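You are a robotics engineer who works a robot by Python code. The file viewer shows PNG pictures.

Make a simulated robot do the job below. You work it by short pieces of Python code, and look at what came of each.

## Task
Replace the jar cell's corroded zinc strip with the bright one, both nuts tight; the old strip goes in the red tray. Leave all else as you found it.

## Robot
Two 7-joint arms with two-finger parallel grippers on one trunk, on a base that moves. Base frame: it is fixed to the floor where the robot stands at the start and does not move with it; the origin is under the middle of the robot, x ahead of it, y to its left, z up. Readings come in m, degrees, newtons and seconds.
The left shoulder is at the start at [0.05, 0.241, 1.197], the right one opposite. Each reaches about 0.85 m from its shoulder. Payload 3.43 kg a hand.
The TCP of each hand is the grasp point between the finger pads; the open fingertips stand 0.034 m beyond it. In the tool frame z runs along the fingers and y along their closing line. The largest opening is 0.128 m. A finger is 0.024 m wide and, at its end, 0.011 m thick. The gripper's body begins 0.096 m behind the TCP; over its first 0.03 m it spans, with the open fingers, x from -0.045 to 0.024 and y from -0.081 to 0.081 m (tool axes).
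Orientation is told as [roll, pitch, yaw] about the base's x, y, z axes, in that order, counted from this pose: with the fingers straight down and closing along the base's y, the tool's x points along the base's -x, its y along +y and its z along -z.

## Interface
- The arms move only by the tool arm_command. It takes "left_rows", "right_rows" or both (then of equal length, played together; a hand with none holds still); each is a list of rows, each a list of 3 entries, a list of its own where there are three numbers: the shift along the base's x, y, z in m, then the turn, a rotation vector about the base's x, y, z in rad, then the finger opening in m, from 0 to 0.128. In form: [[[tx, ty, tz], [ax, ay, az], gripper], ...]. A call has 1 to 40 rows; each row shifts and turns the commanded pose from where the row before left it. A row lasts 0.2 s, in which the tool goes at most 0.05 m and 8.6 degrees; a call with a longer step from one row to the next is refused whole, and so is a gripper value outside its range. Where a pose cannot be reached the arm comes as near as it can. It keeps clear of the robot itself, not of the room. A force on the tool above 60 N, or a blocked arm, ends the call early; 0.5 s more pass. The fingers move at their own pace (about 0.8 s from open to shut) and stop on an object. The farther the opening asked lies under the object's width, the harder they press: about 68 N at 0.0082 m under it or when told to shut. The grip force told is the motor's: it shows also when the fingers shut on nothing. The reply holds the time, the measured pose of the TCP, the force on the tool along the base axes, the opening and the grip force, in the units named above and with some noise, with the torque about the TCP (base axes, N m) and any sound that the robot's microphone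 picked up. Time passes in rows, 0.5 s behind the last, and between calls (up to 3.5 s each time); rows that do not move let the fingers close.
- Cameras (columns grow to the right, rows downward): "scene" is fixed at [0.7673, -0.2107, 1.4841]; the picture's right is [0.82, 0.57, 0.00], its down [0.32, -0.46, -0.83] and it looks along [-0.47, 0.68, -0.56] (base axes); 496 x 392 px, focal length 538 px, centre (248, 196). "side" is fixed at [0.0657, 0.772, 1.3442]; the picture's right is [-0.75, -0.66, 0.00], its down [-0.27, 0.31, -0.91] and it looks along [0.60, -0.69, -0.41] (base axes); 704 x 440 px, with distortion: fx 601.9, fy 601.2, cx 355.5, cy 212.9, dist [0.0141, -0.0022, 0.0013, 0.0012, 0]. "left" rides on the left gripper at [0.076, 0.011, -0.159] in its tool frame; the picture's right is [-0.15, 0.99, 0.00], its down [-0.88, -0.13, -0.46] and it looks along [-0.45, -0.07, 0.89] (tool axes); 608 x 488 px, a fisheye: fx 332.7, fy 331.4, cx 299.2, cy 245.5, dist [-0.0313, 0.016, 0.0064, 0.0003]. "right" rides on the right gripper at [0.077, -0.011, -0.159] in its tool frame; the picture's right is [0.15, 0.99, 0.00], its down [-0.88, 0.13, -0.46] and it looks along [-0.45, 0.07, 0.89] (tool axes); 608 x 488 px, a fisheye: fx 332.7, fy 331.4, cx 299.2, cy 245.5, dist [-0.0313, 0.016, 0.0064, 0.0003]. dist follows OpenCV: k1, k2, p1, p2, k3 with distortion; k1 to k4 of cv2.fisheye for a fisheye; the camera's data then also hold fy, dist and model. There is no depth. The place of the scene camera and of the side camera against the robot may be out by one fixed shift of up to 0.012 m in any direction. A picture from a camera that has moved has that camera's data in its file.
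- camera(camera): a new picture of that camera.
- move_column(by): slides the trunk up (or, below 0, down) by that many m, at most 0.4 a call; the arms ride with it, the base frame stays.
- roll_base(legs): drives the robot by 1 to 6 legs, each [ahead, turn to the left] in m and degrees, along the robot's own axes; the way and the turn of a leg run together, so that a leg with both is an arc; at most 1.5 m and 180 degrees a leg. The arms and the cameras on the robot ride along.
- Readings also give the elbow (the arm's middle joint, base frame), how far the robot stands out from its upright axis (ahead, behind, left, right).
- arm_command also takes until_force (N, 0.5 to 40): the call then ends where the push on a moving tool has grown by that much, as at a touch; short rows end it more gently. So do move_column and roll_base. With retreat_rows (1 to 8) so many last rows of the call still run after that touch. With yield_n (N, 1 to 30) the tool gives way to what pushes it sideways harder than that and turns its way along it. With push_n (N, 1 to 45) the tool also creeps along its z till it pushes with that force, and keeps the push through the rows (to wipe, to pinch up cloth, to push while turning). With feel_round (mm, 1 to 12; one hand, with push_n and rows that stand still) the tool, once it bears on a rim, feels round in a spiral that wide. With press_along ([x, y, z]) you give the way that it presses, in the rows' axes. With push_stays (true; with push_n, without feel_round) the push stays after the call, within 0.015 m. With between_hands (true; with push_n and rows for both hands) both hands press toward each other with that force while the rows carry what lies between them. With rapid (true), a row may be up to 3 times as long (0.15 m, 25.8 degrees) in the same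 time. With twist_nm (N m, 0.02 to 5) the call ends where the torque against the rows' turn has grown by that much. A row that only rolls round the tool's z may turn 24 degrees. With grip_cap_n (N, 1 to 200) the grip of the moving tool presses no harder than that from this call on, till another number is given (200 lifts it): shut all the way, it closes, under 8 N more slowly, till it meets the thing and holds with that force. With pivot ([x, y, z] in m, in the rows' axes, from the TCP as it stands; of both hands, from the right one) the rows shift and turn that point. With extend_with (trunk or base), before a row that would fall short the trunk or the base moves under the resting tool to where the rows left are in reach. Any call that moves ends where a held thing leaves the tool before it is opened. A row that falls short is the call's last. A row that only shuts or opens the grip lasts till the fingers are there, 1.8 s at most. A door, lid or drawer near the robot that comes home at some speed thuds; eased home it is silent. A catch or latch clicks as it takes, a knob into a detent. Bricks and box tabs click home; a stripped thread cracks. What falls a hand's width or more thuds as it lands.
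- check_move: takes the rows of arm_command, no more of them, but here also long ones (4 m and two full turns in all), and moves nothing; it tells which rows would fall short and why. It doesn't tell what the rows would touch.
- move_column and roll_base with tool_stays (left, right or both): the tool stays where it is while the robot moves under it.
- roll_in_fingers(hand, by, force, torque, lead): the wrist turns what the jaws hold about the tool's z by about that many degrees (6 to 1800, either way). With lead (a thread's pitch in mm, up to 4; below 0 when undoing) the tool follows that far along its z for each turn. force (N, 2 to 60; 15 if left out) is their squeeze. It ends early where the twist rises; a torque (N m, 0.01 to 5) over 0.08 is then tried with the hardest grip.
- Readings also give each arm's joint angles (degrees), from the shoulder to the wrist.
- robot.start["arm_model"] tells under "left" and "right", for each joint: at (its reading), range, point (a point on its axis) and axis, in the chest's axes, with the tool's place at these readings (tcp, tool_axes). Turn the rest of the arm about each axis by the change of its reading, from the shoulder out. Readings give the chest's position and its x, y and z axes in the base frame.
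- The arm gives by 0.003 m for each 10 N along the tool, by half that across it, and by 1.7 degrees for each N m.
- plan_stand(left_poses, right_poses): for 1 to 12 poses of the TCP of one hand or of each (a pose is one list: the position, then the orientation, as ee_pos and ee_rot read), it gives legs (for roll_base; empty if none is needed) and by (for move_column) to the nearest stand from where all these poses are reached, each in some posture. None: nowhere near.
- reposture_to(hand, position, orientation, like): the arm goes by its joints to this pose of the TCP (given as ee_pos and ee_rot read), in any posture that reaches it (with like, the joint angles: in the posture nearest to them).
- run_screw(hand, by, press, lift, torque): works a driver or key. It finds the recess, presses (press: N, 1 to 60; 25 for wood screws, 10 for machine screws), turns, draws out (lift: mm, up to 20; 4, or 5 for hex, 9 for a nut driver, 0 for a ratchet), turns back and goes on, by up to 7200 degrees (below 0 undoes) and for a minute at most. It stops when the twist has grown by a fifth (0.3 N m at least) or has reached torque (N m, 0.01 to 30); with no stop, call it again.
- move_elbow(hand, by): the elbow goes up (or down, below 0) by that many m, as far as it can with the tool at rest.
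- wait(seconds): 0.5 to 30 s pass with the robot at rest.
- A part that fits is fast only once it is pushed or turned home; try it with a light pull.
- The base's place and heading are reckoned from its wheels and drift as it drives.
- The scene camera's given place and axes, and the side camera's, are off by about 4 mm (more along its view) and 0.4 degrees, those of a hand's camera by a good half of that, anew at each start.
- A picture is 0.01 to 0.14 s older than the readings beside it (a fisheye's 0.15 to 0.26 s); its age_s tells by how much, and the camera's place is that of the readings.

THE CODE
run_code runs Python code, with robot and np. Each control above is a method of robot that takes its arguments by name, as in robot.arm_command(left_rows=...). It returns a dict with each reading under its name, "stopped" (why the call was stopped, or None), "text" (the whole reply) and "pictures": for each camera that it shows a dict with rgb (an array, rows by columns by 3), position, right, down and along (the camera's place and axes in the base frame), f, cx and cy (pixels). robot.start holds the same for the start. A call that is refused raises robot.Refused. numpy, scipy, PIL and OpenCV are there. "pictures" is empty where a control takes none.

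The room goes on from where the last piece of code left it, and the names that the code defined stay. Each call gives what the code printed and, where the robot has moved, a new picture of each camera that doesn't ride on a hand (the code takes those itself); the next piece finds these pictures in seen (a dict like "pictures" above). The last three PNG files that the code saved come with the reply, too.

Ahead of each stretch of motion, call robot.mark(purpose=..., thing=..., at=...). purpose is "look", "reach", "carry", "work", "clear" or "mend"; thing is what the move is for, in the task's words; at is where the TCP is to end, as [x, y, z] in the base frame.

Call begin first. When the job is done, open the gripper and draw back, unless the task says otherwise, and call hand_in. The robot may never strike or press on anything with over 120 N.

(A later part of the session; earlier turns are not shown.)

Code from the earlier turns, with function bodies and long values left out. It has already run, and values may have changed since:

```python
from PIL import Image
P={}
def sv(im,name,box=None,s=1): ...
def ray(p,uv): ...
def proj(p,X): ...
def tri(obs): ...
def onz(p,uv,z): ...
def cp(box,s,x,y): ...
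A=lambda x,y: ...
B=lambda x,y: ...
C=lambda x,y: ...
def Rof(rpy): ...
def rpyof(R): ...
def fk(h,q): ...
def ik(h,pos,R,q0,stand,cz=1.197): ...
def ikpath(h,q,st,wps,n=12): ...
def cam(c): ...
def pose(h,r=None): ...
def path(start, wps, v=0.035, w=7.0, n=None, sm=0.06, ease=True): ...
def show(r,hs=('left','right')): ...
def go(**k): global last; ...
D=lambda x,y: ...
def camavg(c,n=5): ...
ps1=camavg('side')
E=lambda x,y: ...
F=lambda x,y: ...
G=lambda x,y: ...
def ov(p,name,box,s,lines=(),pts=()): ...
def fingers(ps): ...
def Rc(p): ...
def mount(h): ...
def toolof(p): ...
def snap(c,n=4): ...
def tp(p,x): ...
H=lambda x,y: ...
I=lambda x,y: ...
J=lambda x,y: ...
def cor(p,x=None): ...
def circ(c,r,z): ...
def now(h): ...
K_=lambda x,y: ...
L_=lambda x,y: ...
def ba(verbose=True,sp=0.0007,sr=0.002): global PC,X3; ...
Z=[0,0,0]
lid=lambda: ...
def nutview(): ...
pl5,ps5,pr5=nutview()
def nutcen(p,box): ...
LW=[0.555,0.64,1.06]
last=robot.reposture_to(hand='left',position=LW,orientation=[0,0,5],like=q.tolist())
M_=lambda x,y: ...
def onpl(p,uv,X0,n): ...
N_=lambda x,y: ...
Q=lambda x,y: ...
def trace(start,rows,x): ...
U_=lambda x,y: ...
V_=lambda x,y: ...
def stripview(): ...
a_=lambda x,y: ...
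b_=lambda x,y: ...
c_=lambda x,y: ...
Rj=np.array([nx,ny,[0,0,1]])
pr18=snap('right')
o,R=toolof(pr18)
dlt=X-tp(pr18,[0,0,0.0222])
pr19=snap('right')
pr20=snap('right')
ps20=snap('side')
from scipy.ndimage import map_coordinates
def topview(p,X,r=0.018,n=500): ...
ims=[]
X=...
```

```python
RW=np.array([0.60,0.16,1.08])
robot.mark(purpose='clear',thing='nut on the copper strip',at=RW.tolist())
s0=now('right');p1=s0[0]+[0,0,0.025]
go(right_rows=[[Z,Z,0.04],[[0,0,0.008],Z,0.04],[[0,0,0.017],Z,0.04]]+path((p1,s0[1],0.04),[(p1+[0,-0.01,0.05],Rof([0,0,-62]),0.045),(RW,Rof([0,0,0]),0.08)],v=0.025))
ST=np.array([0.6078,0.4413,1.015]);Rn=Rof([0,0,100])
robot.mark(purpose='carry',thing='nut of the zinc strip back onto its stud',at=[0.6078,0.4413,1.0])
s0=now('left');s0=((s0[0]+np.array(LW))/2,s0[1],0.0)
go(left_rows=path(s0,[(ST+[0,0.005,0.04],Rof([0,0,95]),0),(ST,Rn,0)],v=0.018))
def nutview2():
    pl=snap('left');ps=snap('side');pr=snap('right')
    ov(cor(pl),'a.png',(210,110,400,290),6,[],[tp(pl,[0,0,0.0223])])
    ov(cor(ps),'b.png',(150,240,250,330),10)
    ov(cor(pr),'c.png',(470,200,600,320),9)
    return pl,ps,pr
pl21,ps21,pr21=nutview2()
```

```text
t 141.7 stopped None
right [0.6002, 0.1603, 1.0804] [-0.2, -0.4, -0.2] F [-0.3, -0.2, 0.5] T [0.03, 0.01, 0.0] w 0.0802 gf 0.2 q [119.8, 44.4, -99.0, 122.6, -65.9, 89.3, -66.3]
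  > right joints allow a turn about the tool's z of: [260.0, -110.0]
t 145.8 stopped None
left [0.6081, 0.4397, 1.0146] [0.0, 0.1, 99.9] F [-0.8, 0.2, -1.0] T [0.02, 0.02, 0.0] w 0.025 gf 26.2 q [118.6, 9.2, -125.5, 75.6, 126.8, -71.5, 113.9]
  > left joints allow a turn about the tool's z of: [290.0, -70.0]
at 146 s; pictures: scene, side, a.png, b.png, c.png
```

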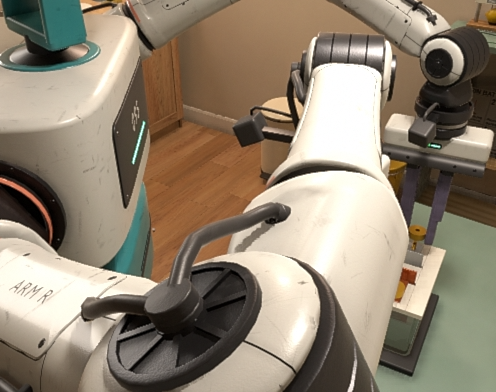

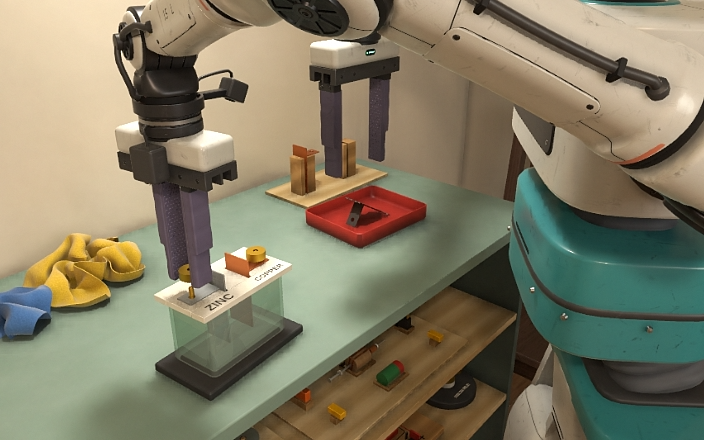

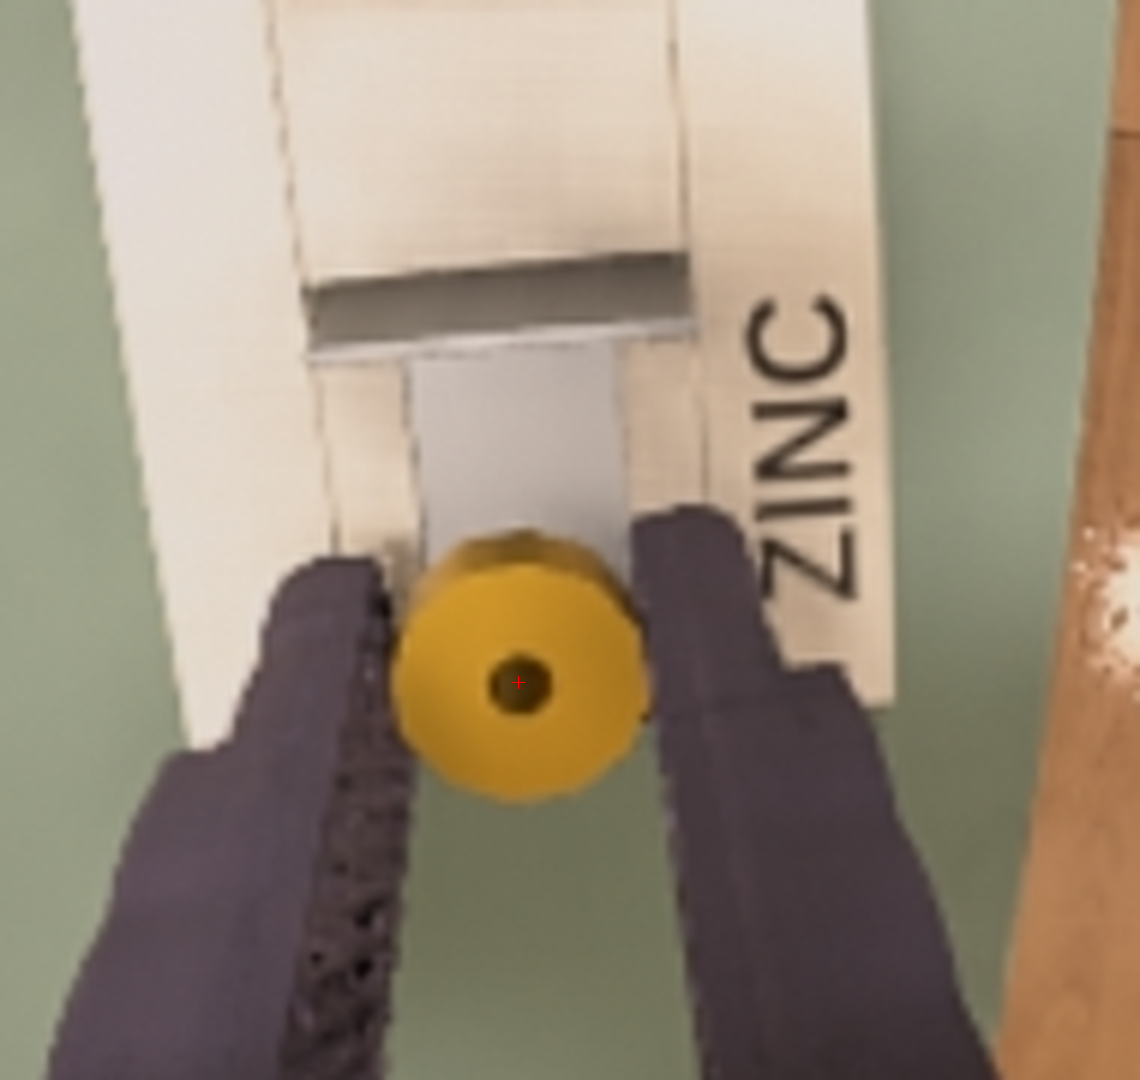

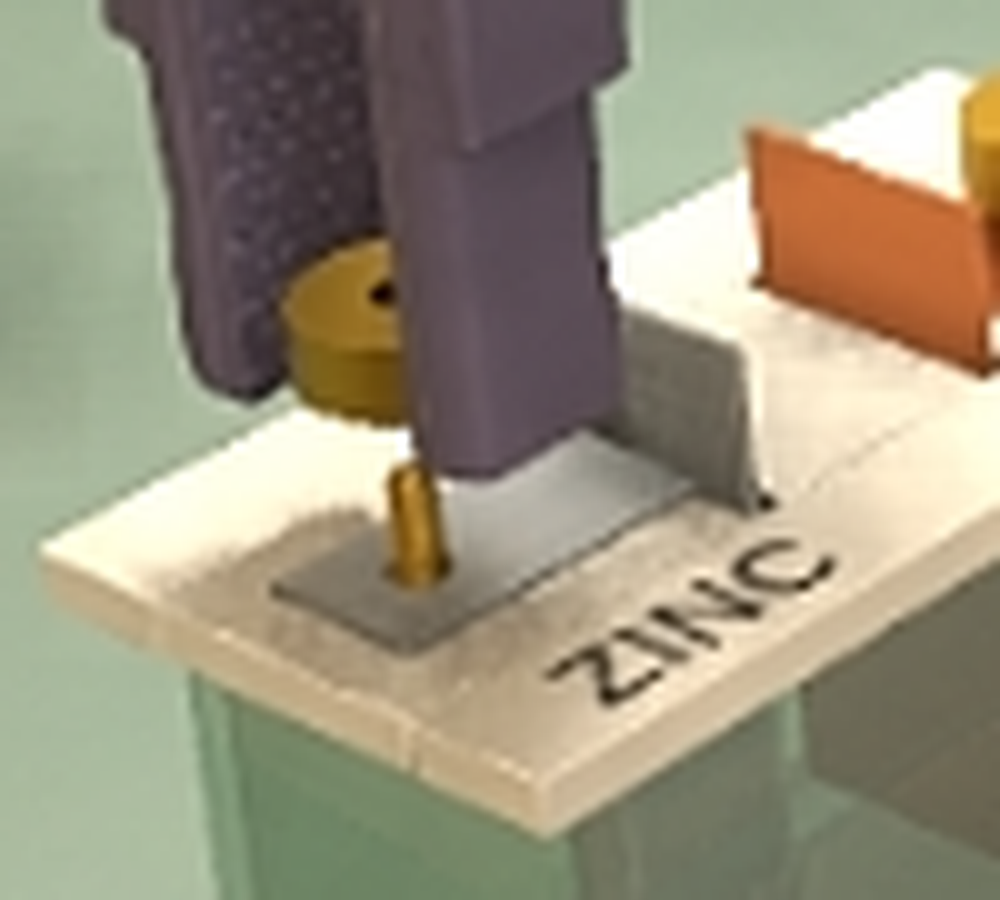

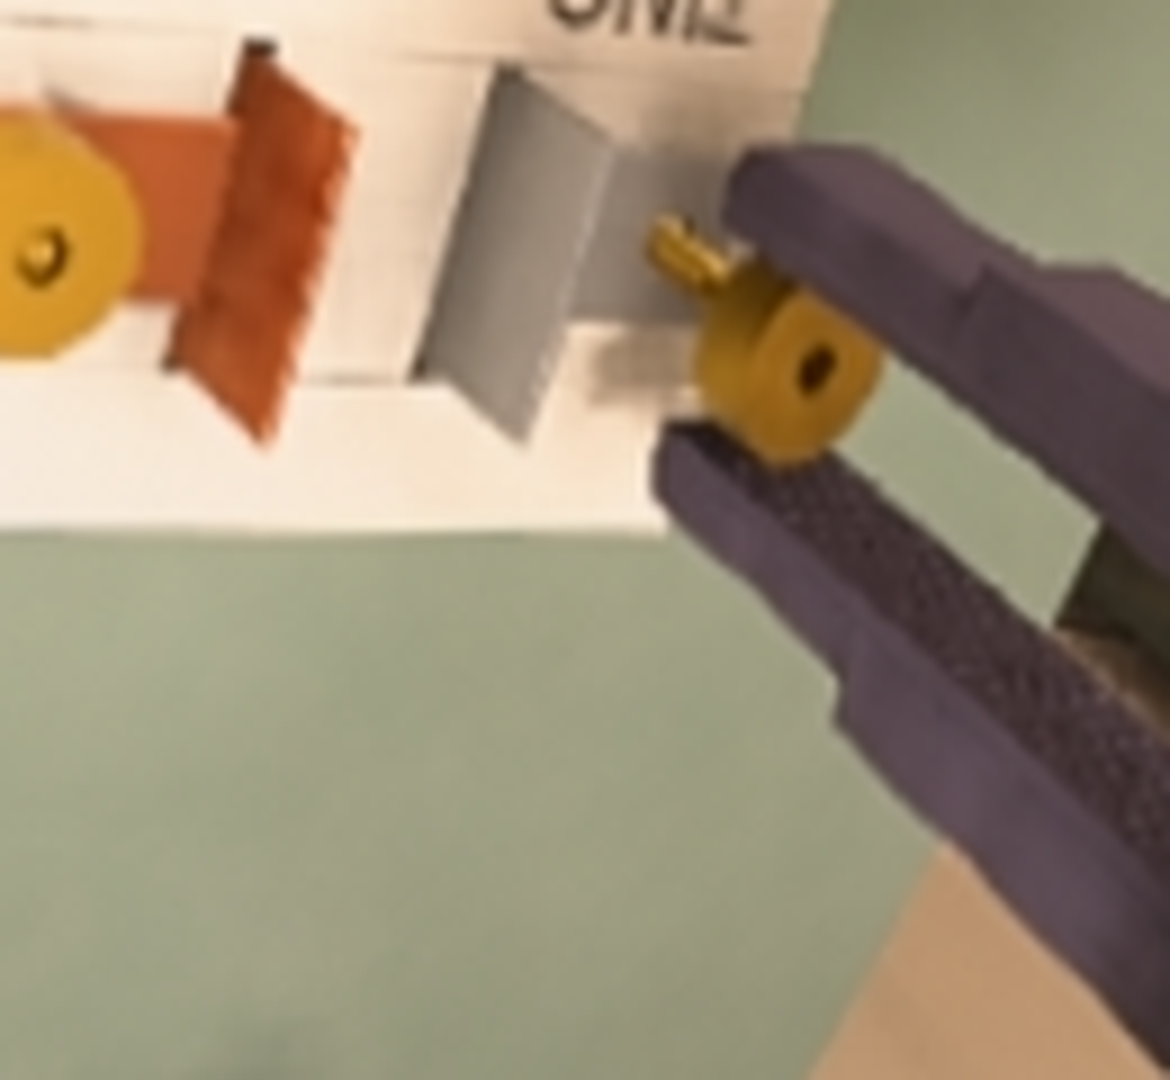

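```python
pc21=snap('scene')
h=0.0208
Xs=onz(cor(ps1),G(546.5,756),0.972);Xc=onz(cor(P['scene']),A(512,156),0.972)
e_=lambda x,y:cp((470,200),9,x,y)
Xr=onz(cor(pr21),e_(667,240),0.957);Xr[2]=0.972
for p,X,n,bx in[(ps21,Xs,'a',(172,258,212,303)),(pc21,Xc,'b',(397,215,437,260)),(pr21,Xr,'c',(535,215,575,260))]:
    ov(cor(p),n+'.png',bx,12,[np.array([X+[0,0,-.015],X+[0,0,.035]]),circ(X,.0126,X[2]+h),circ(X,.003,X[2]+h)])
ims=[np.array(Image.open(n+'.png')) for n in 'abc']
for p,X,n,bx in[(ps1,Xs,'a',(172,258,212,303)),(P['scene'],Xc,'b',(397,215,437,260))]:
    ov(cor(p),n+'.png',bx,12,[np.array([X+[0,0,-.015],X+[0,0,.035]]),circ(X,.0126,X[2]),circ(X,.003,X[2])])
i2=[np.array(Image.open(n+'.png')) for n in 'abc']
import os
for n in 'abc': os.remove(n+'.png')
sv(np.vstack([np.hstack(ims),np.hstack(i2)]),'d.png')
# left camera: slot edge and seams against the tool
f_=lambda x,y:cp((210,110),6,x,y);c=cor(pl21);o,R=toolof(pl21)
nut=onz(c,f_(520,685),o[2]-0.0222)
zl=o[2]-0.0222-h-0.0158
for uv in[(303,287),(690,251),(897,706)]: print(Rj@(onz(c,f_(*uv),zl)-nut))
c=cor(pl5);o,R=toolof(pl5);nut=onz(c,K_(520,565),o[2]-0.0225);zl=o[2]-0.0225-0.0015-0.0158
for uv in[(143,375),(462,118),(958,410)]: print('ref',Rj@(onz(c,K_(*uv),zl)-nut))
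```

```text
[ 0.0214 -0.0343 -0.0366]
[-0.0214 -0.0347 -0.0366]
[-0.0434  0.0225 -0.0366]
ref [ 0.0223 -0.0361 -0.0173]
ref [-0.0212 -0.0362 -0.0173]
ref [-0.0431  0.0204 -0.0173]
at 146 s; pictures: d.png
```

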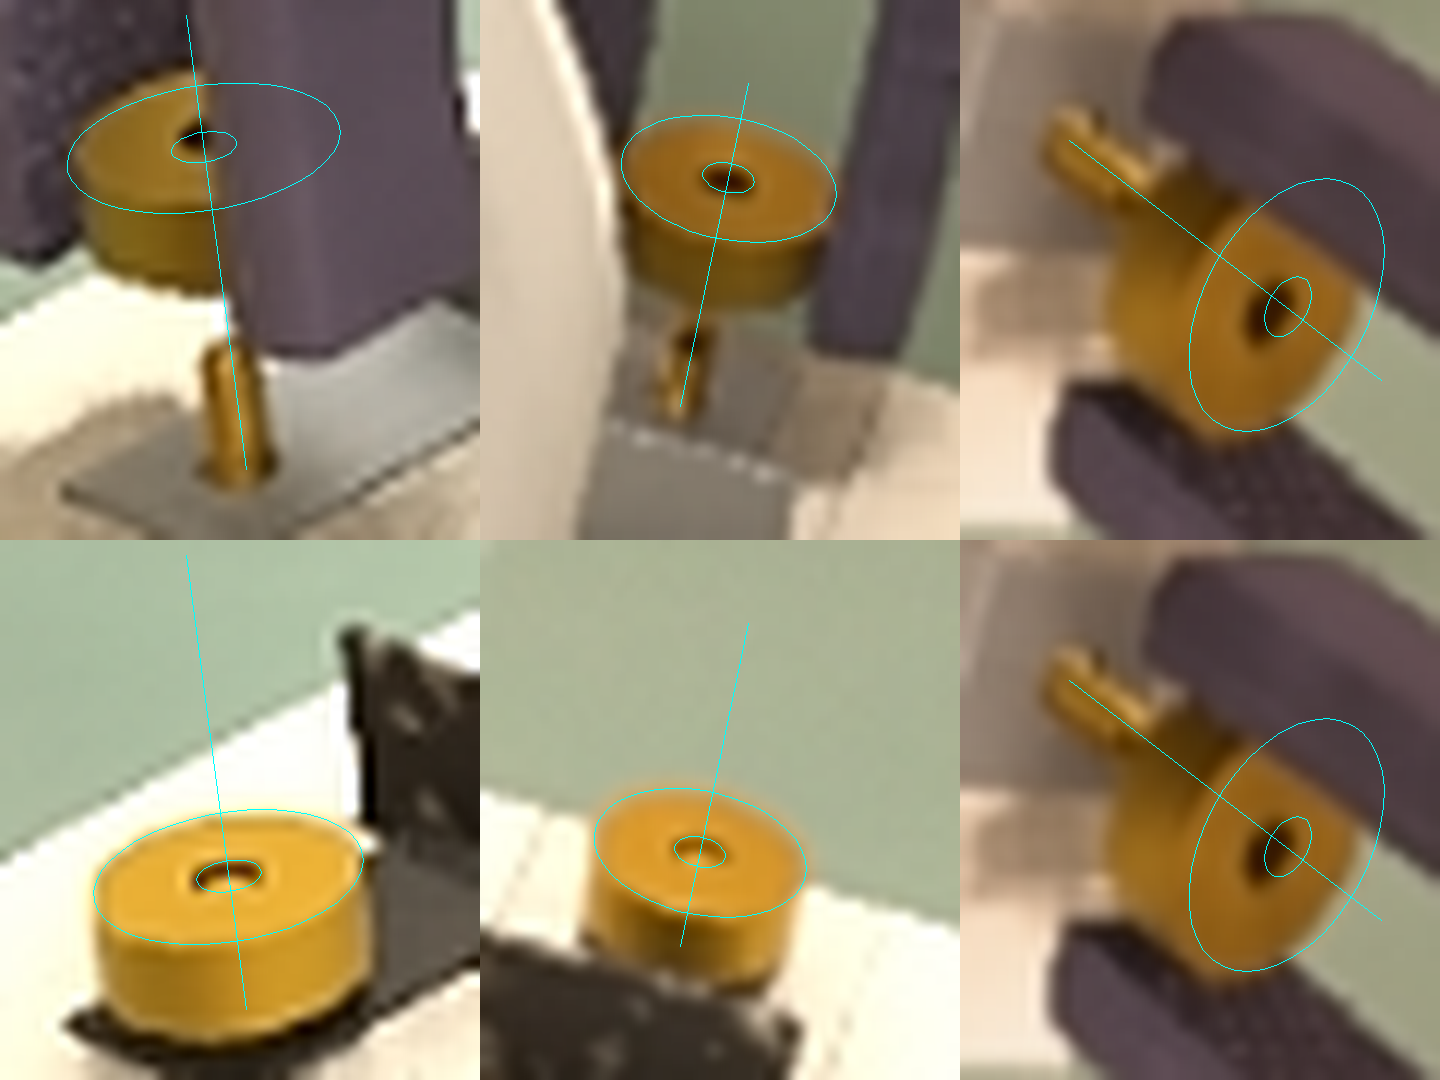

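```python
go(left_rows=[[[-0.0002,0.0014,-0.002],Z,0.0]]+[[[0,0,-0.0015],Z,0.0]]*12,until_force=3)
pl22,ps22,pr22=nutview2();print(toolof(pl22)[0])
```

```text
t 148.8 stopped stopped in row 12 (left hand): the force on the tool changed by as much as was asked; the commanded pose now lies on the row's line, as far along as the tool got
left [0.6073, 0.4412, 0.9978] [0.1, -0.1, 99.8] F [-0.5, 1.3, 0.1] T [-0.01, 0.0, -0.01] w 0.025 gf 25.9 q [117.0, 9.4, -126.1, 76.2, 125.5, -69.8, 114.3]
  > left joints allow a turn about the tool's z of: [290.0, -70.0]
  > stopped in row 12 (left hand): the force on the tool changed by as much as was asked; the commanded pose now lies on the row's line, as far along as the tool got
[0.6067 0.4417 0.9982]
at 149 s; pictures: scene, side, a.png, b.png, c.png
```

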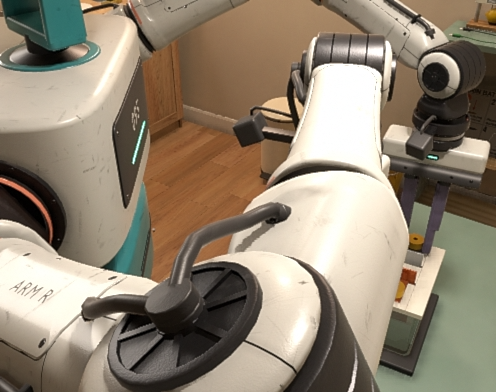

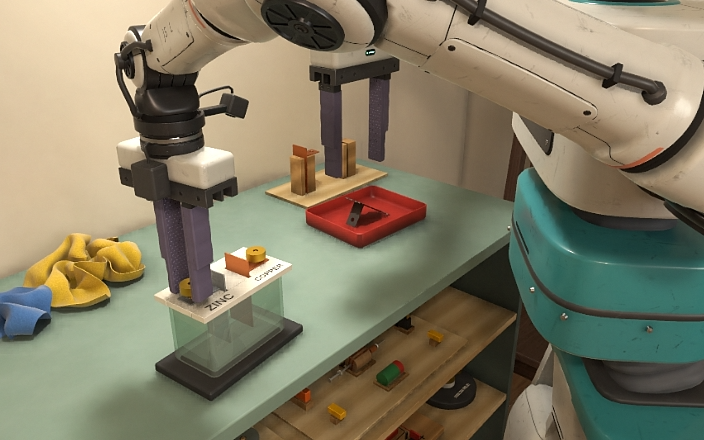

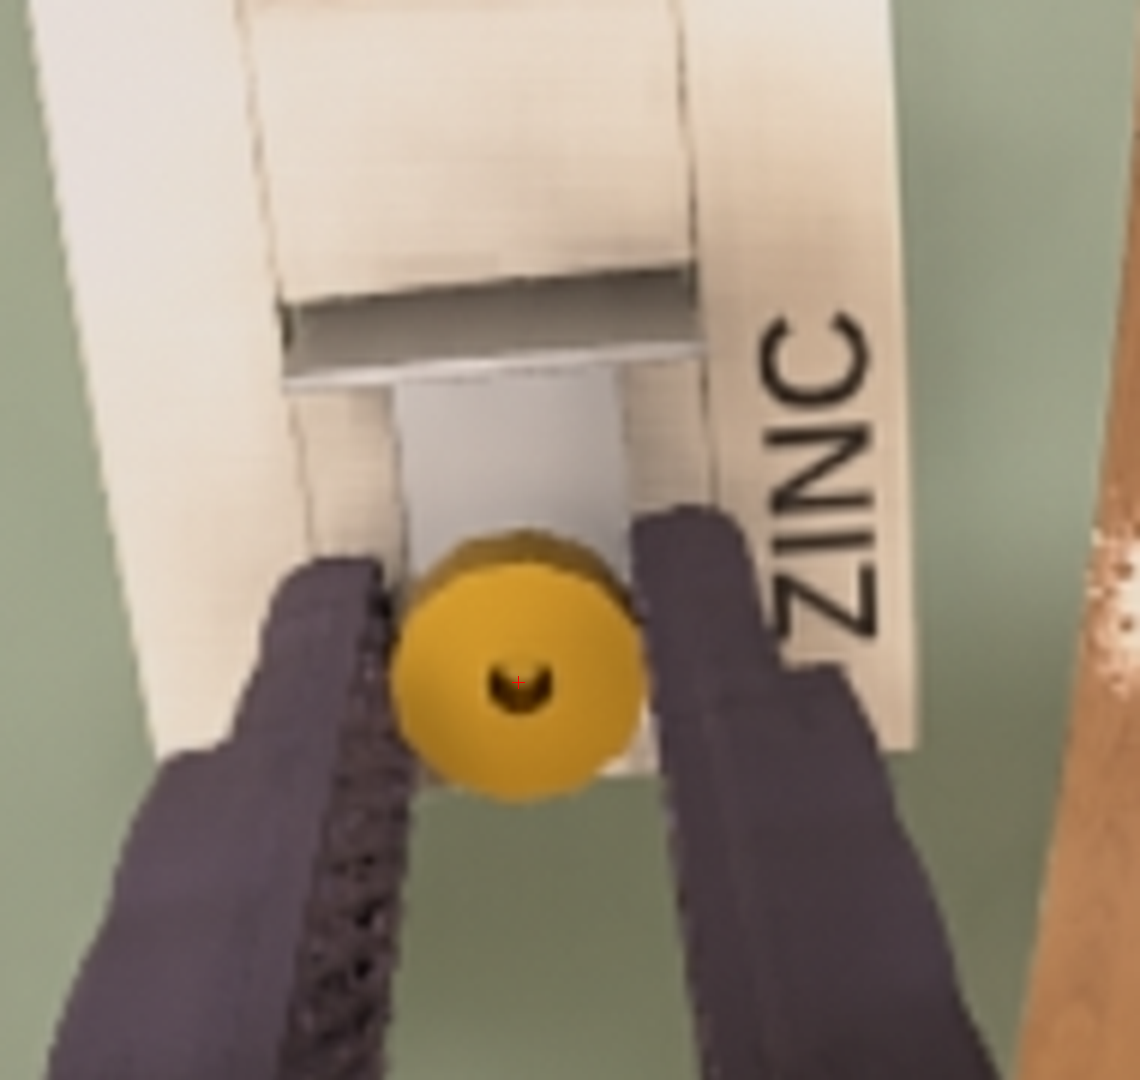

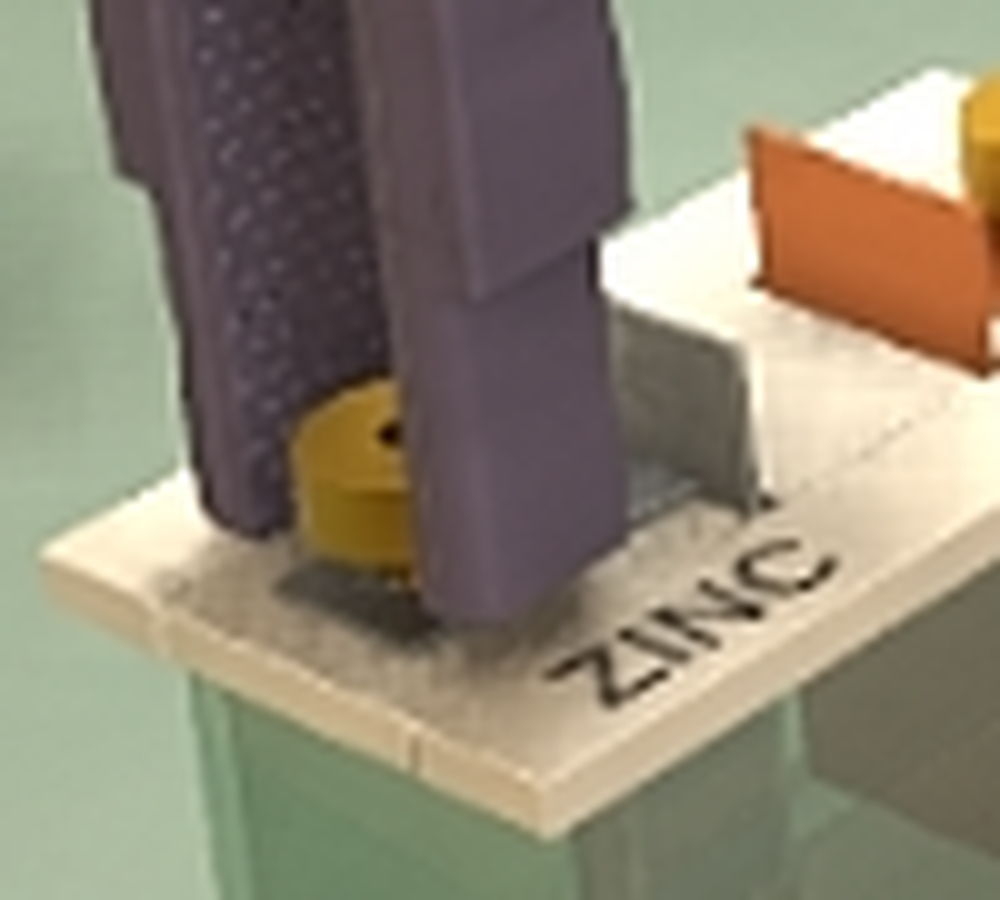

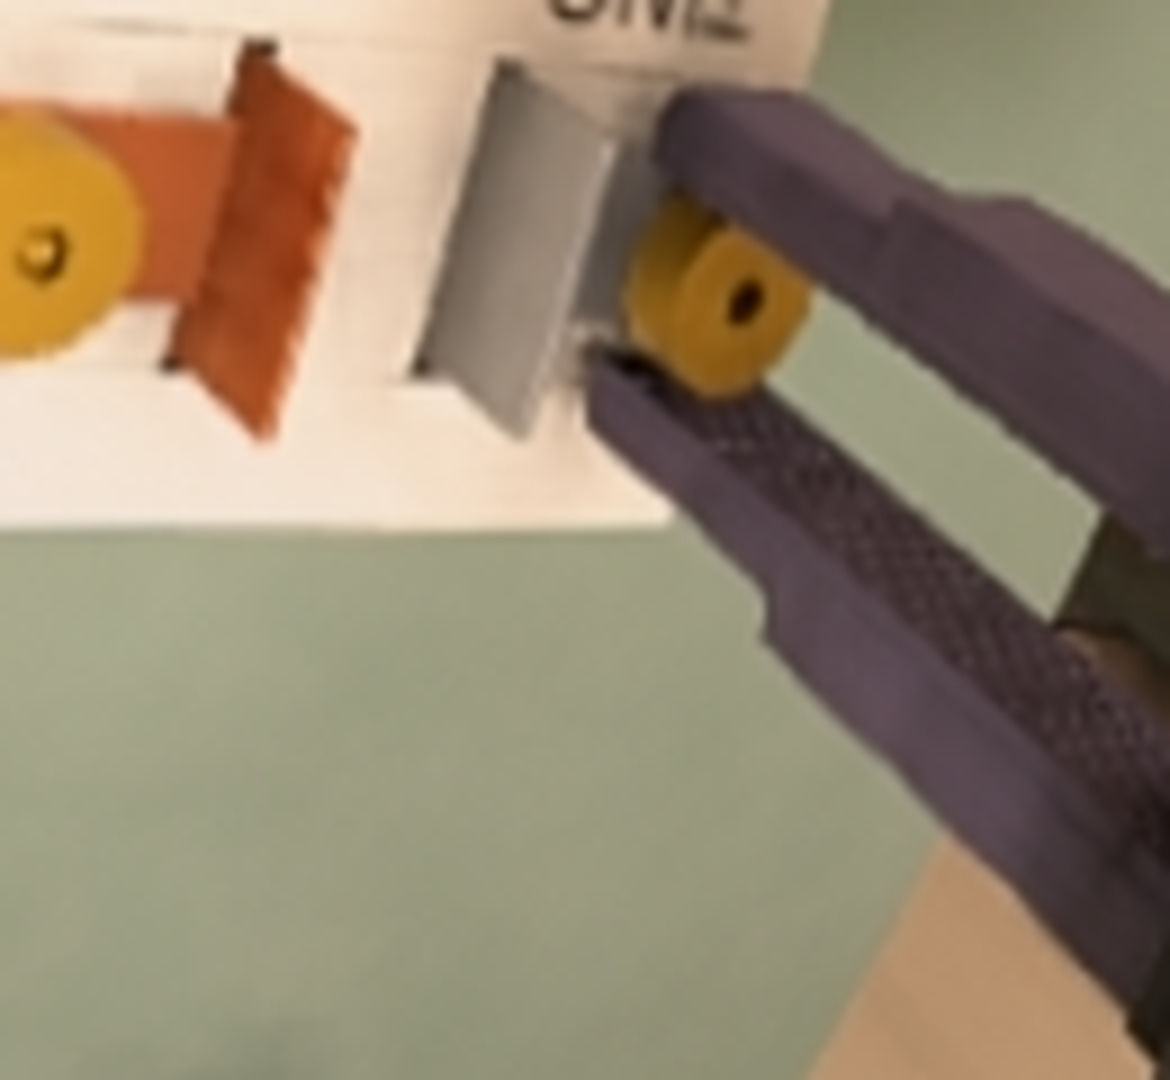

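```python
robot.mark(purpose='work',thing='nut on the zinc strip (screw tight)',at=[0.6075,0.4415,0.994])
go(left_rows=[[[0,0.0002,-0.0013],Z,0.0]]+[[Z,[0,0,np.radians(-a)],0.0] for a in [6,10]+[14]*17+[10,6]],twist_nm=0.12)
pl23,ps23,pr23=nutview2();print(toolof(pl23)[0])
```

```text
t 153.5 stopped None
left [0.6058, 0.4413, 0.9972] [0.1, -0.1, -170.1] F [1.3, -3.1, -0.1] T [0.06, 0.05, 0.0] w 0.025 gf 25.6 q [100.9, 16.2, -100.0, 76.2, 102.0, -85.9, -148.6]
  > left joints allow a turn about the tool's z of: [20.0, -340.0]
[0.6076 0.4414 0.9974]
at 153 s; pictures: scene, side, a.png, b.png, c.png
```

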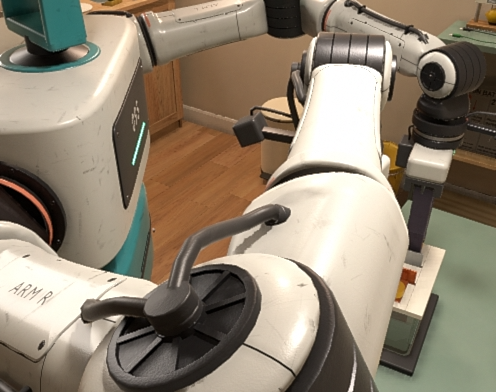

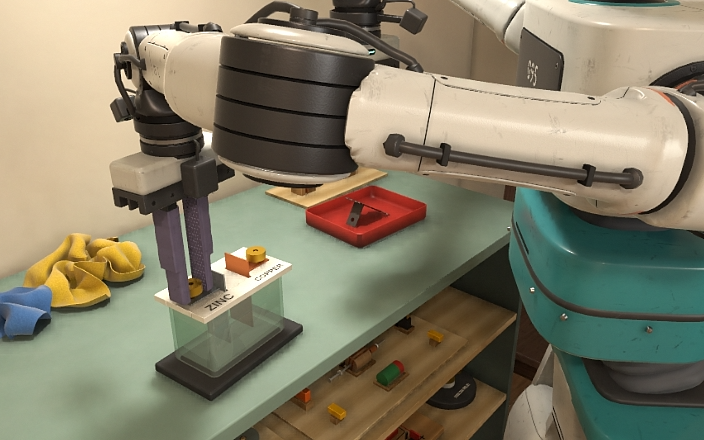

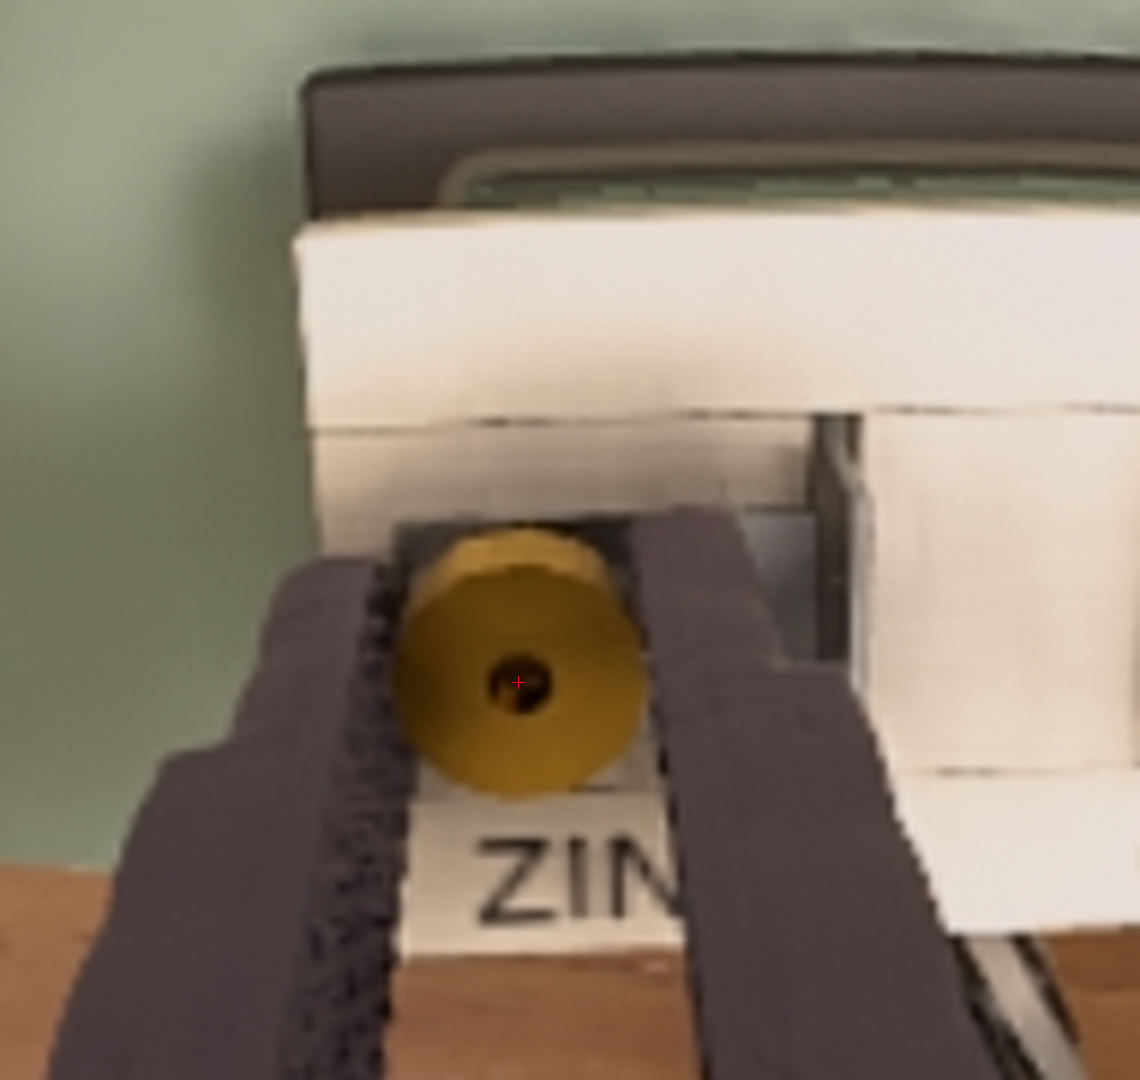

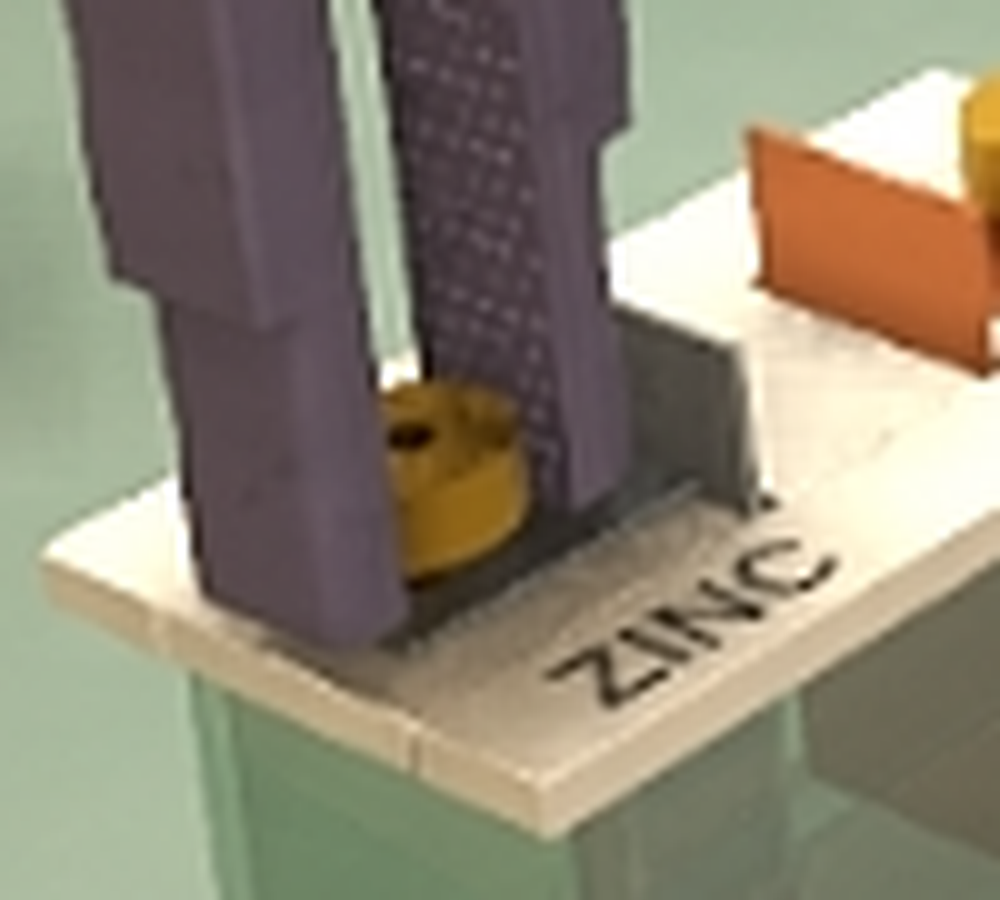

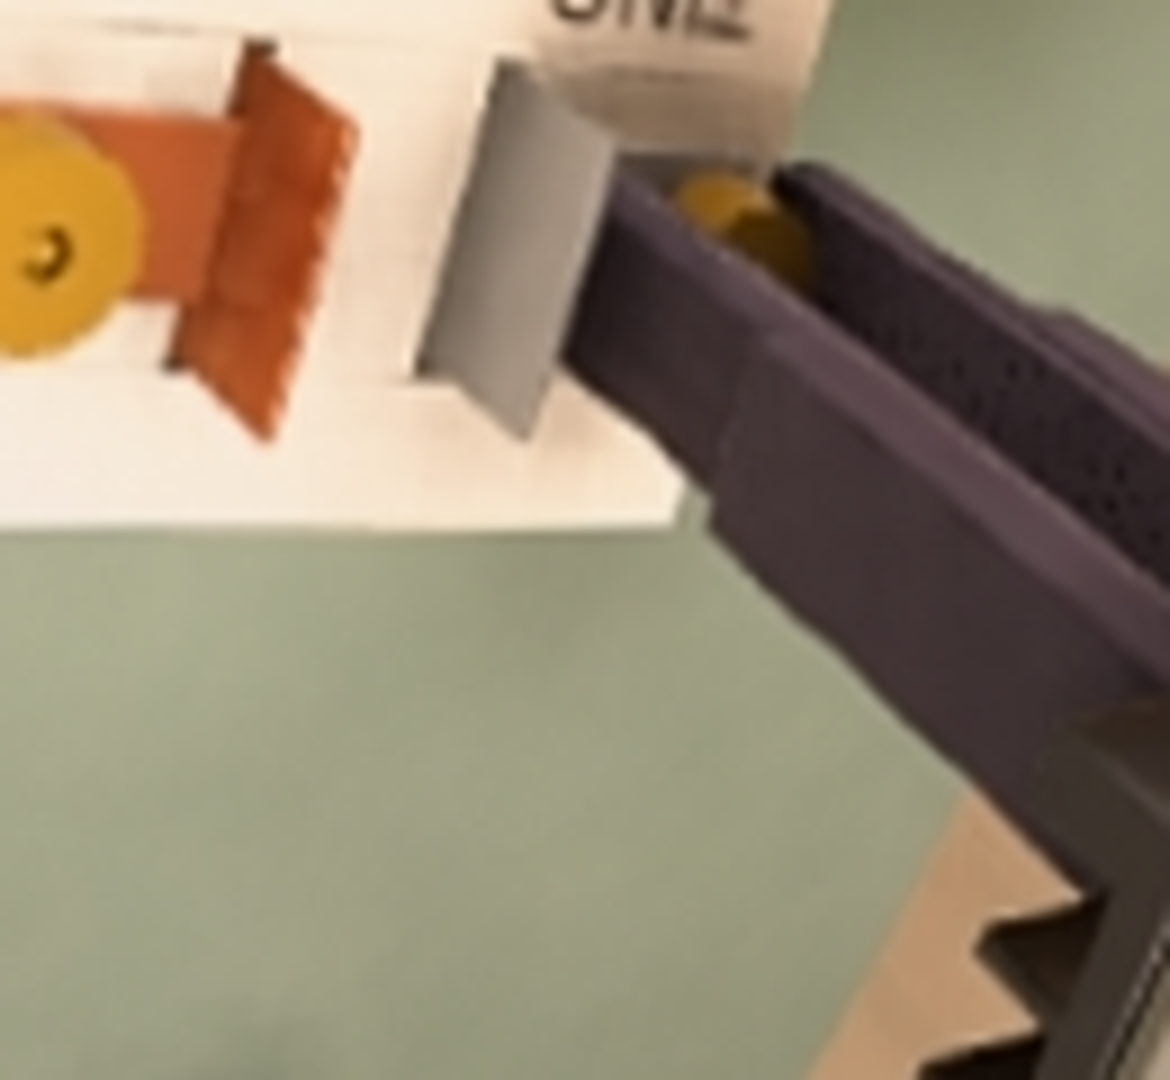

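```python
last=robot.roll_in_fingers(hand='left',by=1440,force=20,lead=1.0,torque=0.2);show(last,['left'])
pl24,ps24,pr24=nutview2();print(toolof(pl24)[0]);ov(cor(ps24),'b.png',(150,215,310,360),7,lid())
```

```text
t 212.1 stopped the twist at the wrist rose to the torque asked for
left [0.6076, 0.4405, 0.9957] [-0.1, -0.5, -44.1] F [0.2, 0.5, -0.2] T [0.0, -0.02, 0.03] w 0.0393 gf 0.0 q [73.0, 10.7, -56.3, 76.4, 65.0, -113.4, -25.8]
  > left_mean force: [-0.25, 0.39, 0.16]
  > right_mean force: [0.05, -0.13, 0.06]
  > fingers rolled: 1190.0
  > strokes: 9
  > stopped: the twist at the wrist rose to the torque asked for
[0.6072 0.4424 0.9954]
at 212 s; pictures: scene, side, a.png, c.png, b.png
```

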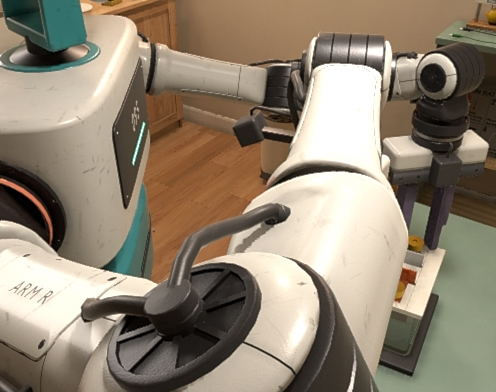

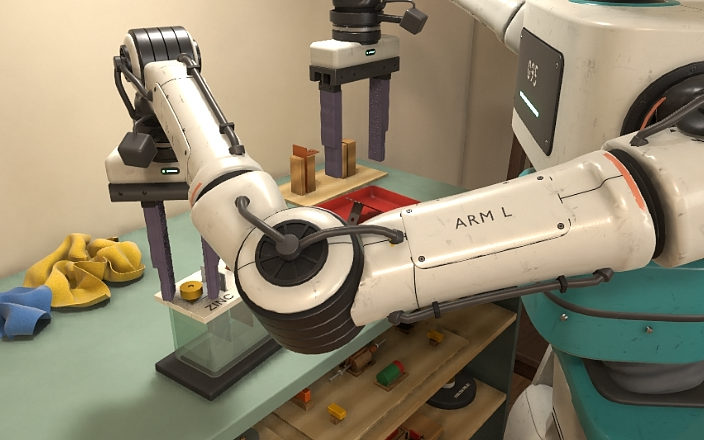

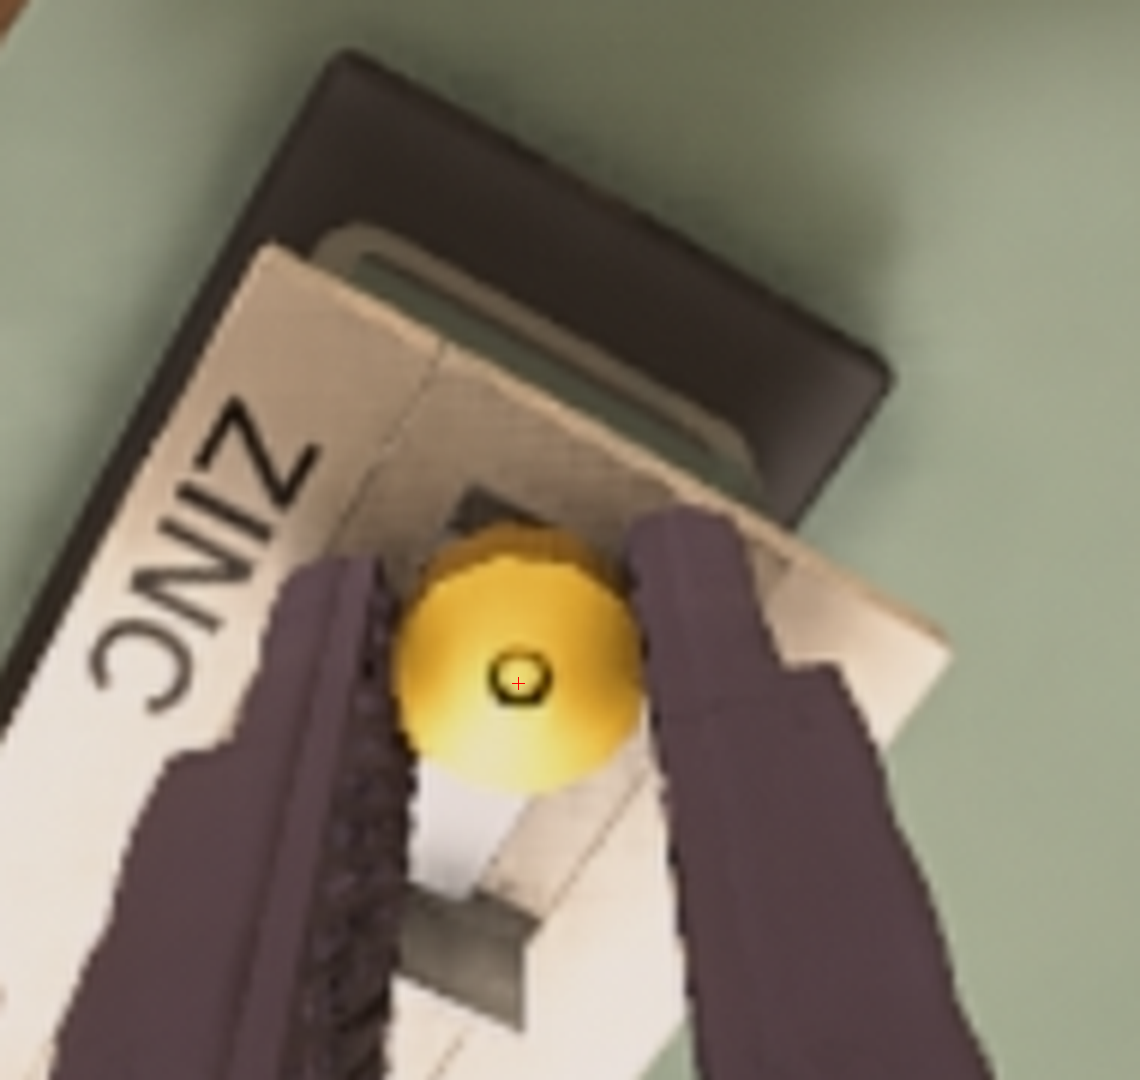

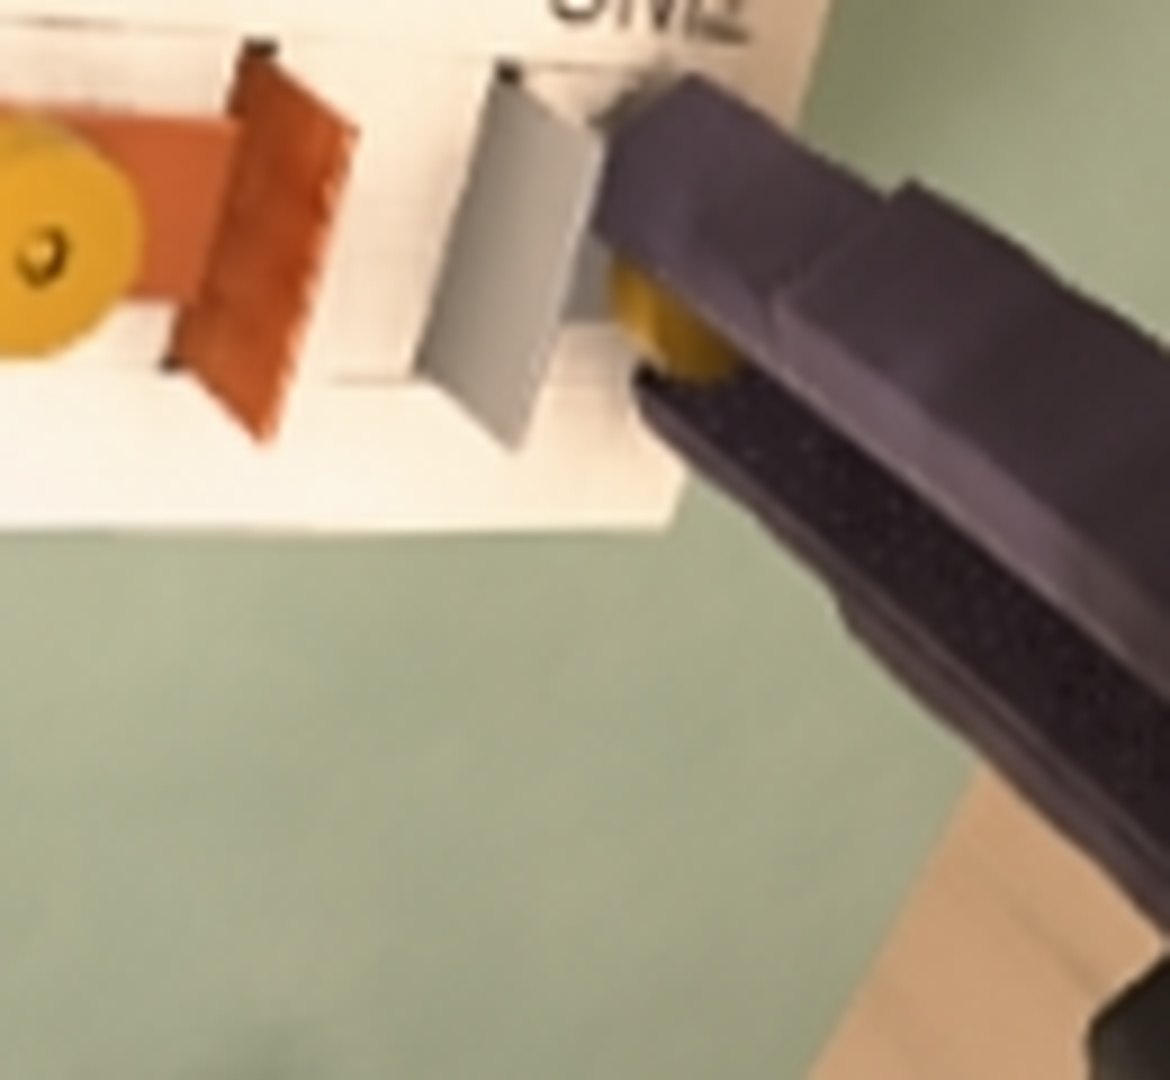

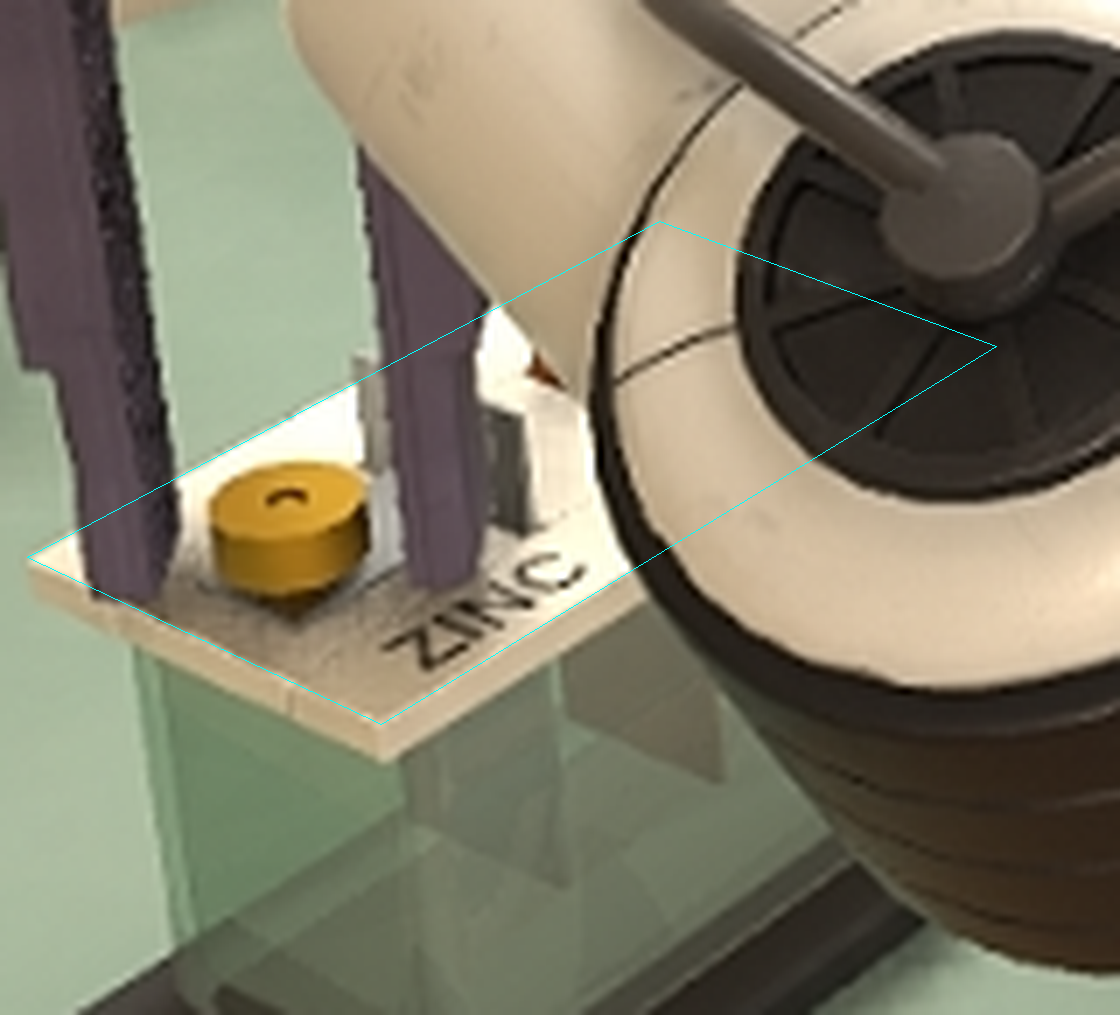

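```python
bx=(172,275,212,308)
ims=[np.array(Image.fromarray(p['rgb'].astype(np.uint8)).crop(bx).resize((640,528),Image.LANCZOS)) for p in(ps1,ps24)];sv(np.hstack(ims),'d.png')
print(nutcen(ps1,bx),nutcen(ps24,bx))
s0=now('left');p1=s0[0]+[0,0,0.027];LE=np.array([0.47,0.50,1.085])
rows=[[[0,0,0.004],Z,0.039],[[0,0,0.009],Z,0.039],[[0,0,0.014],Z,0.039]]+path((p1,s0[1],0.039),[(p1+[-0.01,0.005,0.045],Rof([0,0,-40]),0.045),(LE,Rof([0,0,0]),0.08)],v=0.022)
print(robot.check_move(left_rows=rows)['text'])
```

```text
(array([191.011 , 290.5745]), np.int64(24240)) (array([190.912 , 290.6319]), np.int64(23194))
every row is in reach
at 212 s; pictures: scene, side, d.png
```

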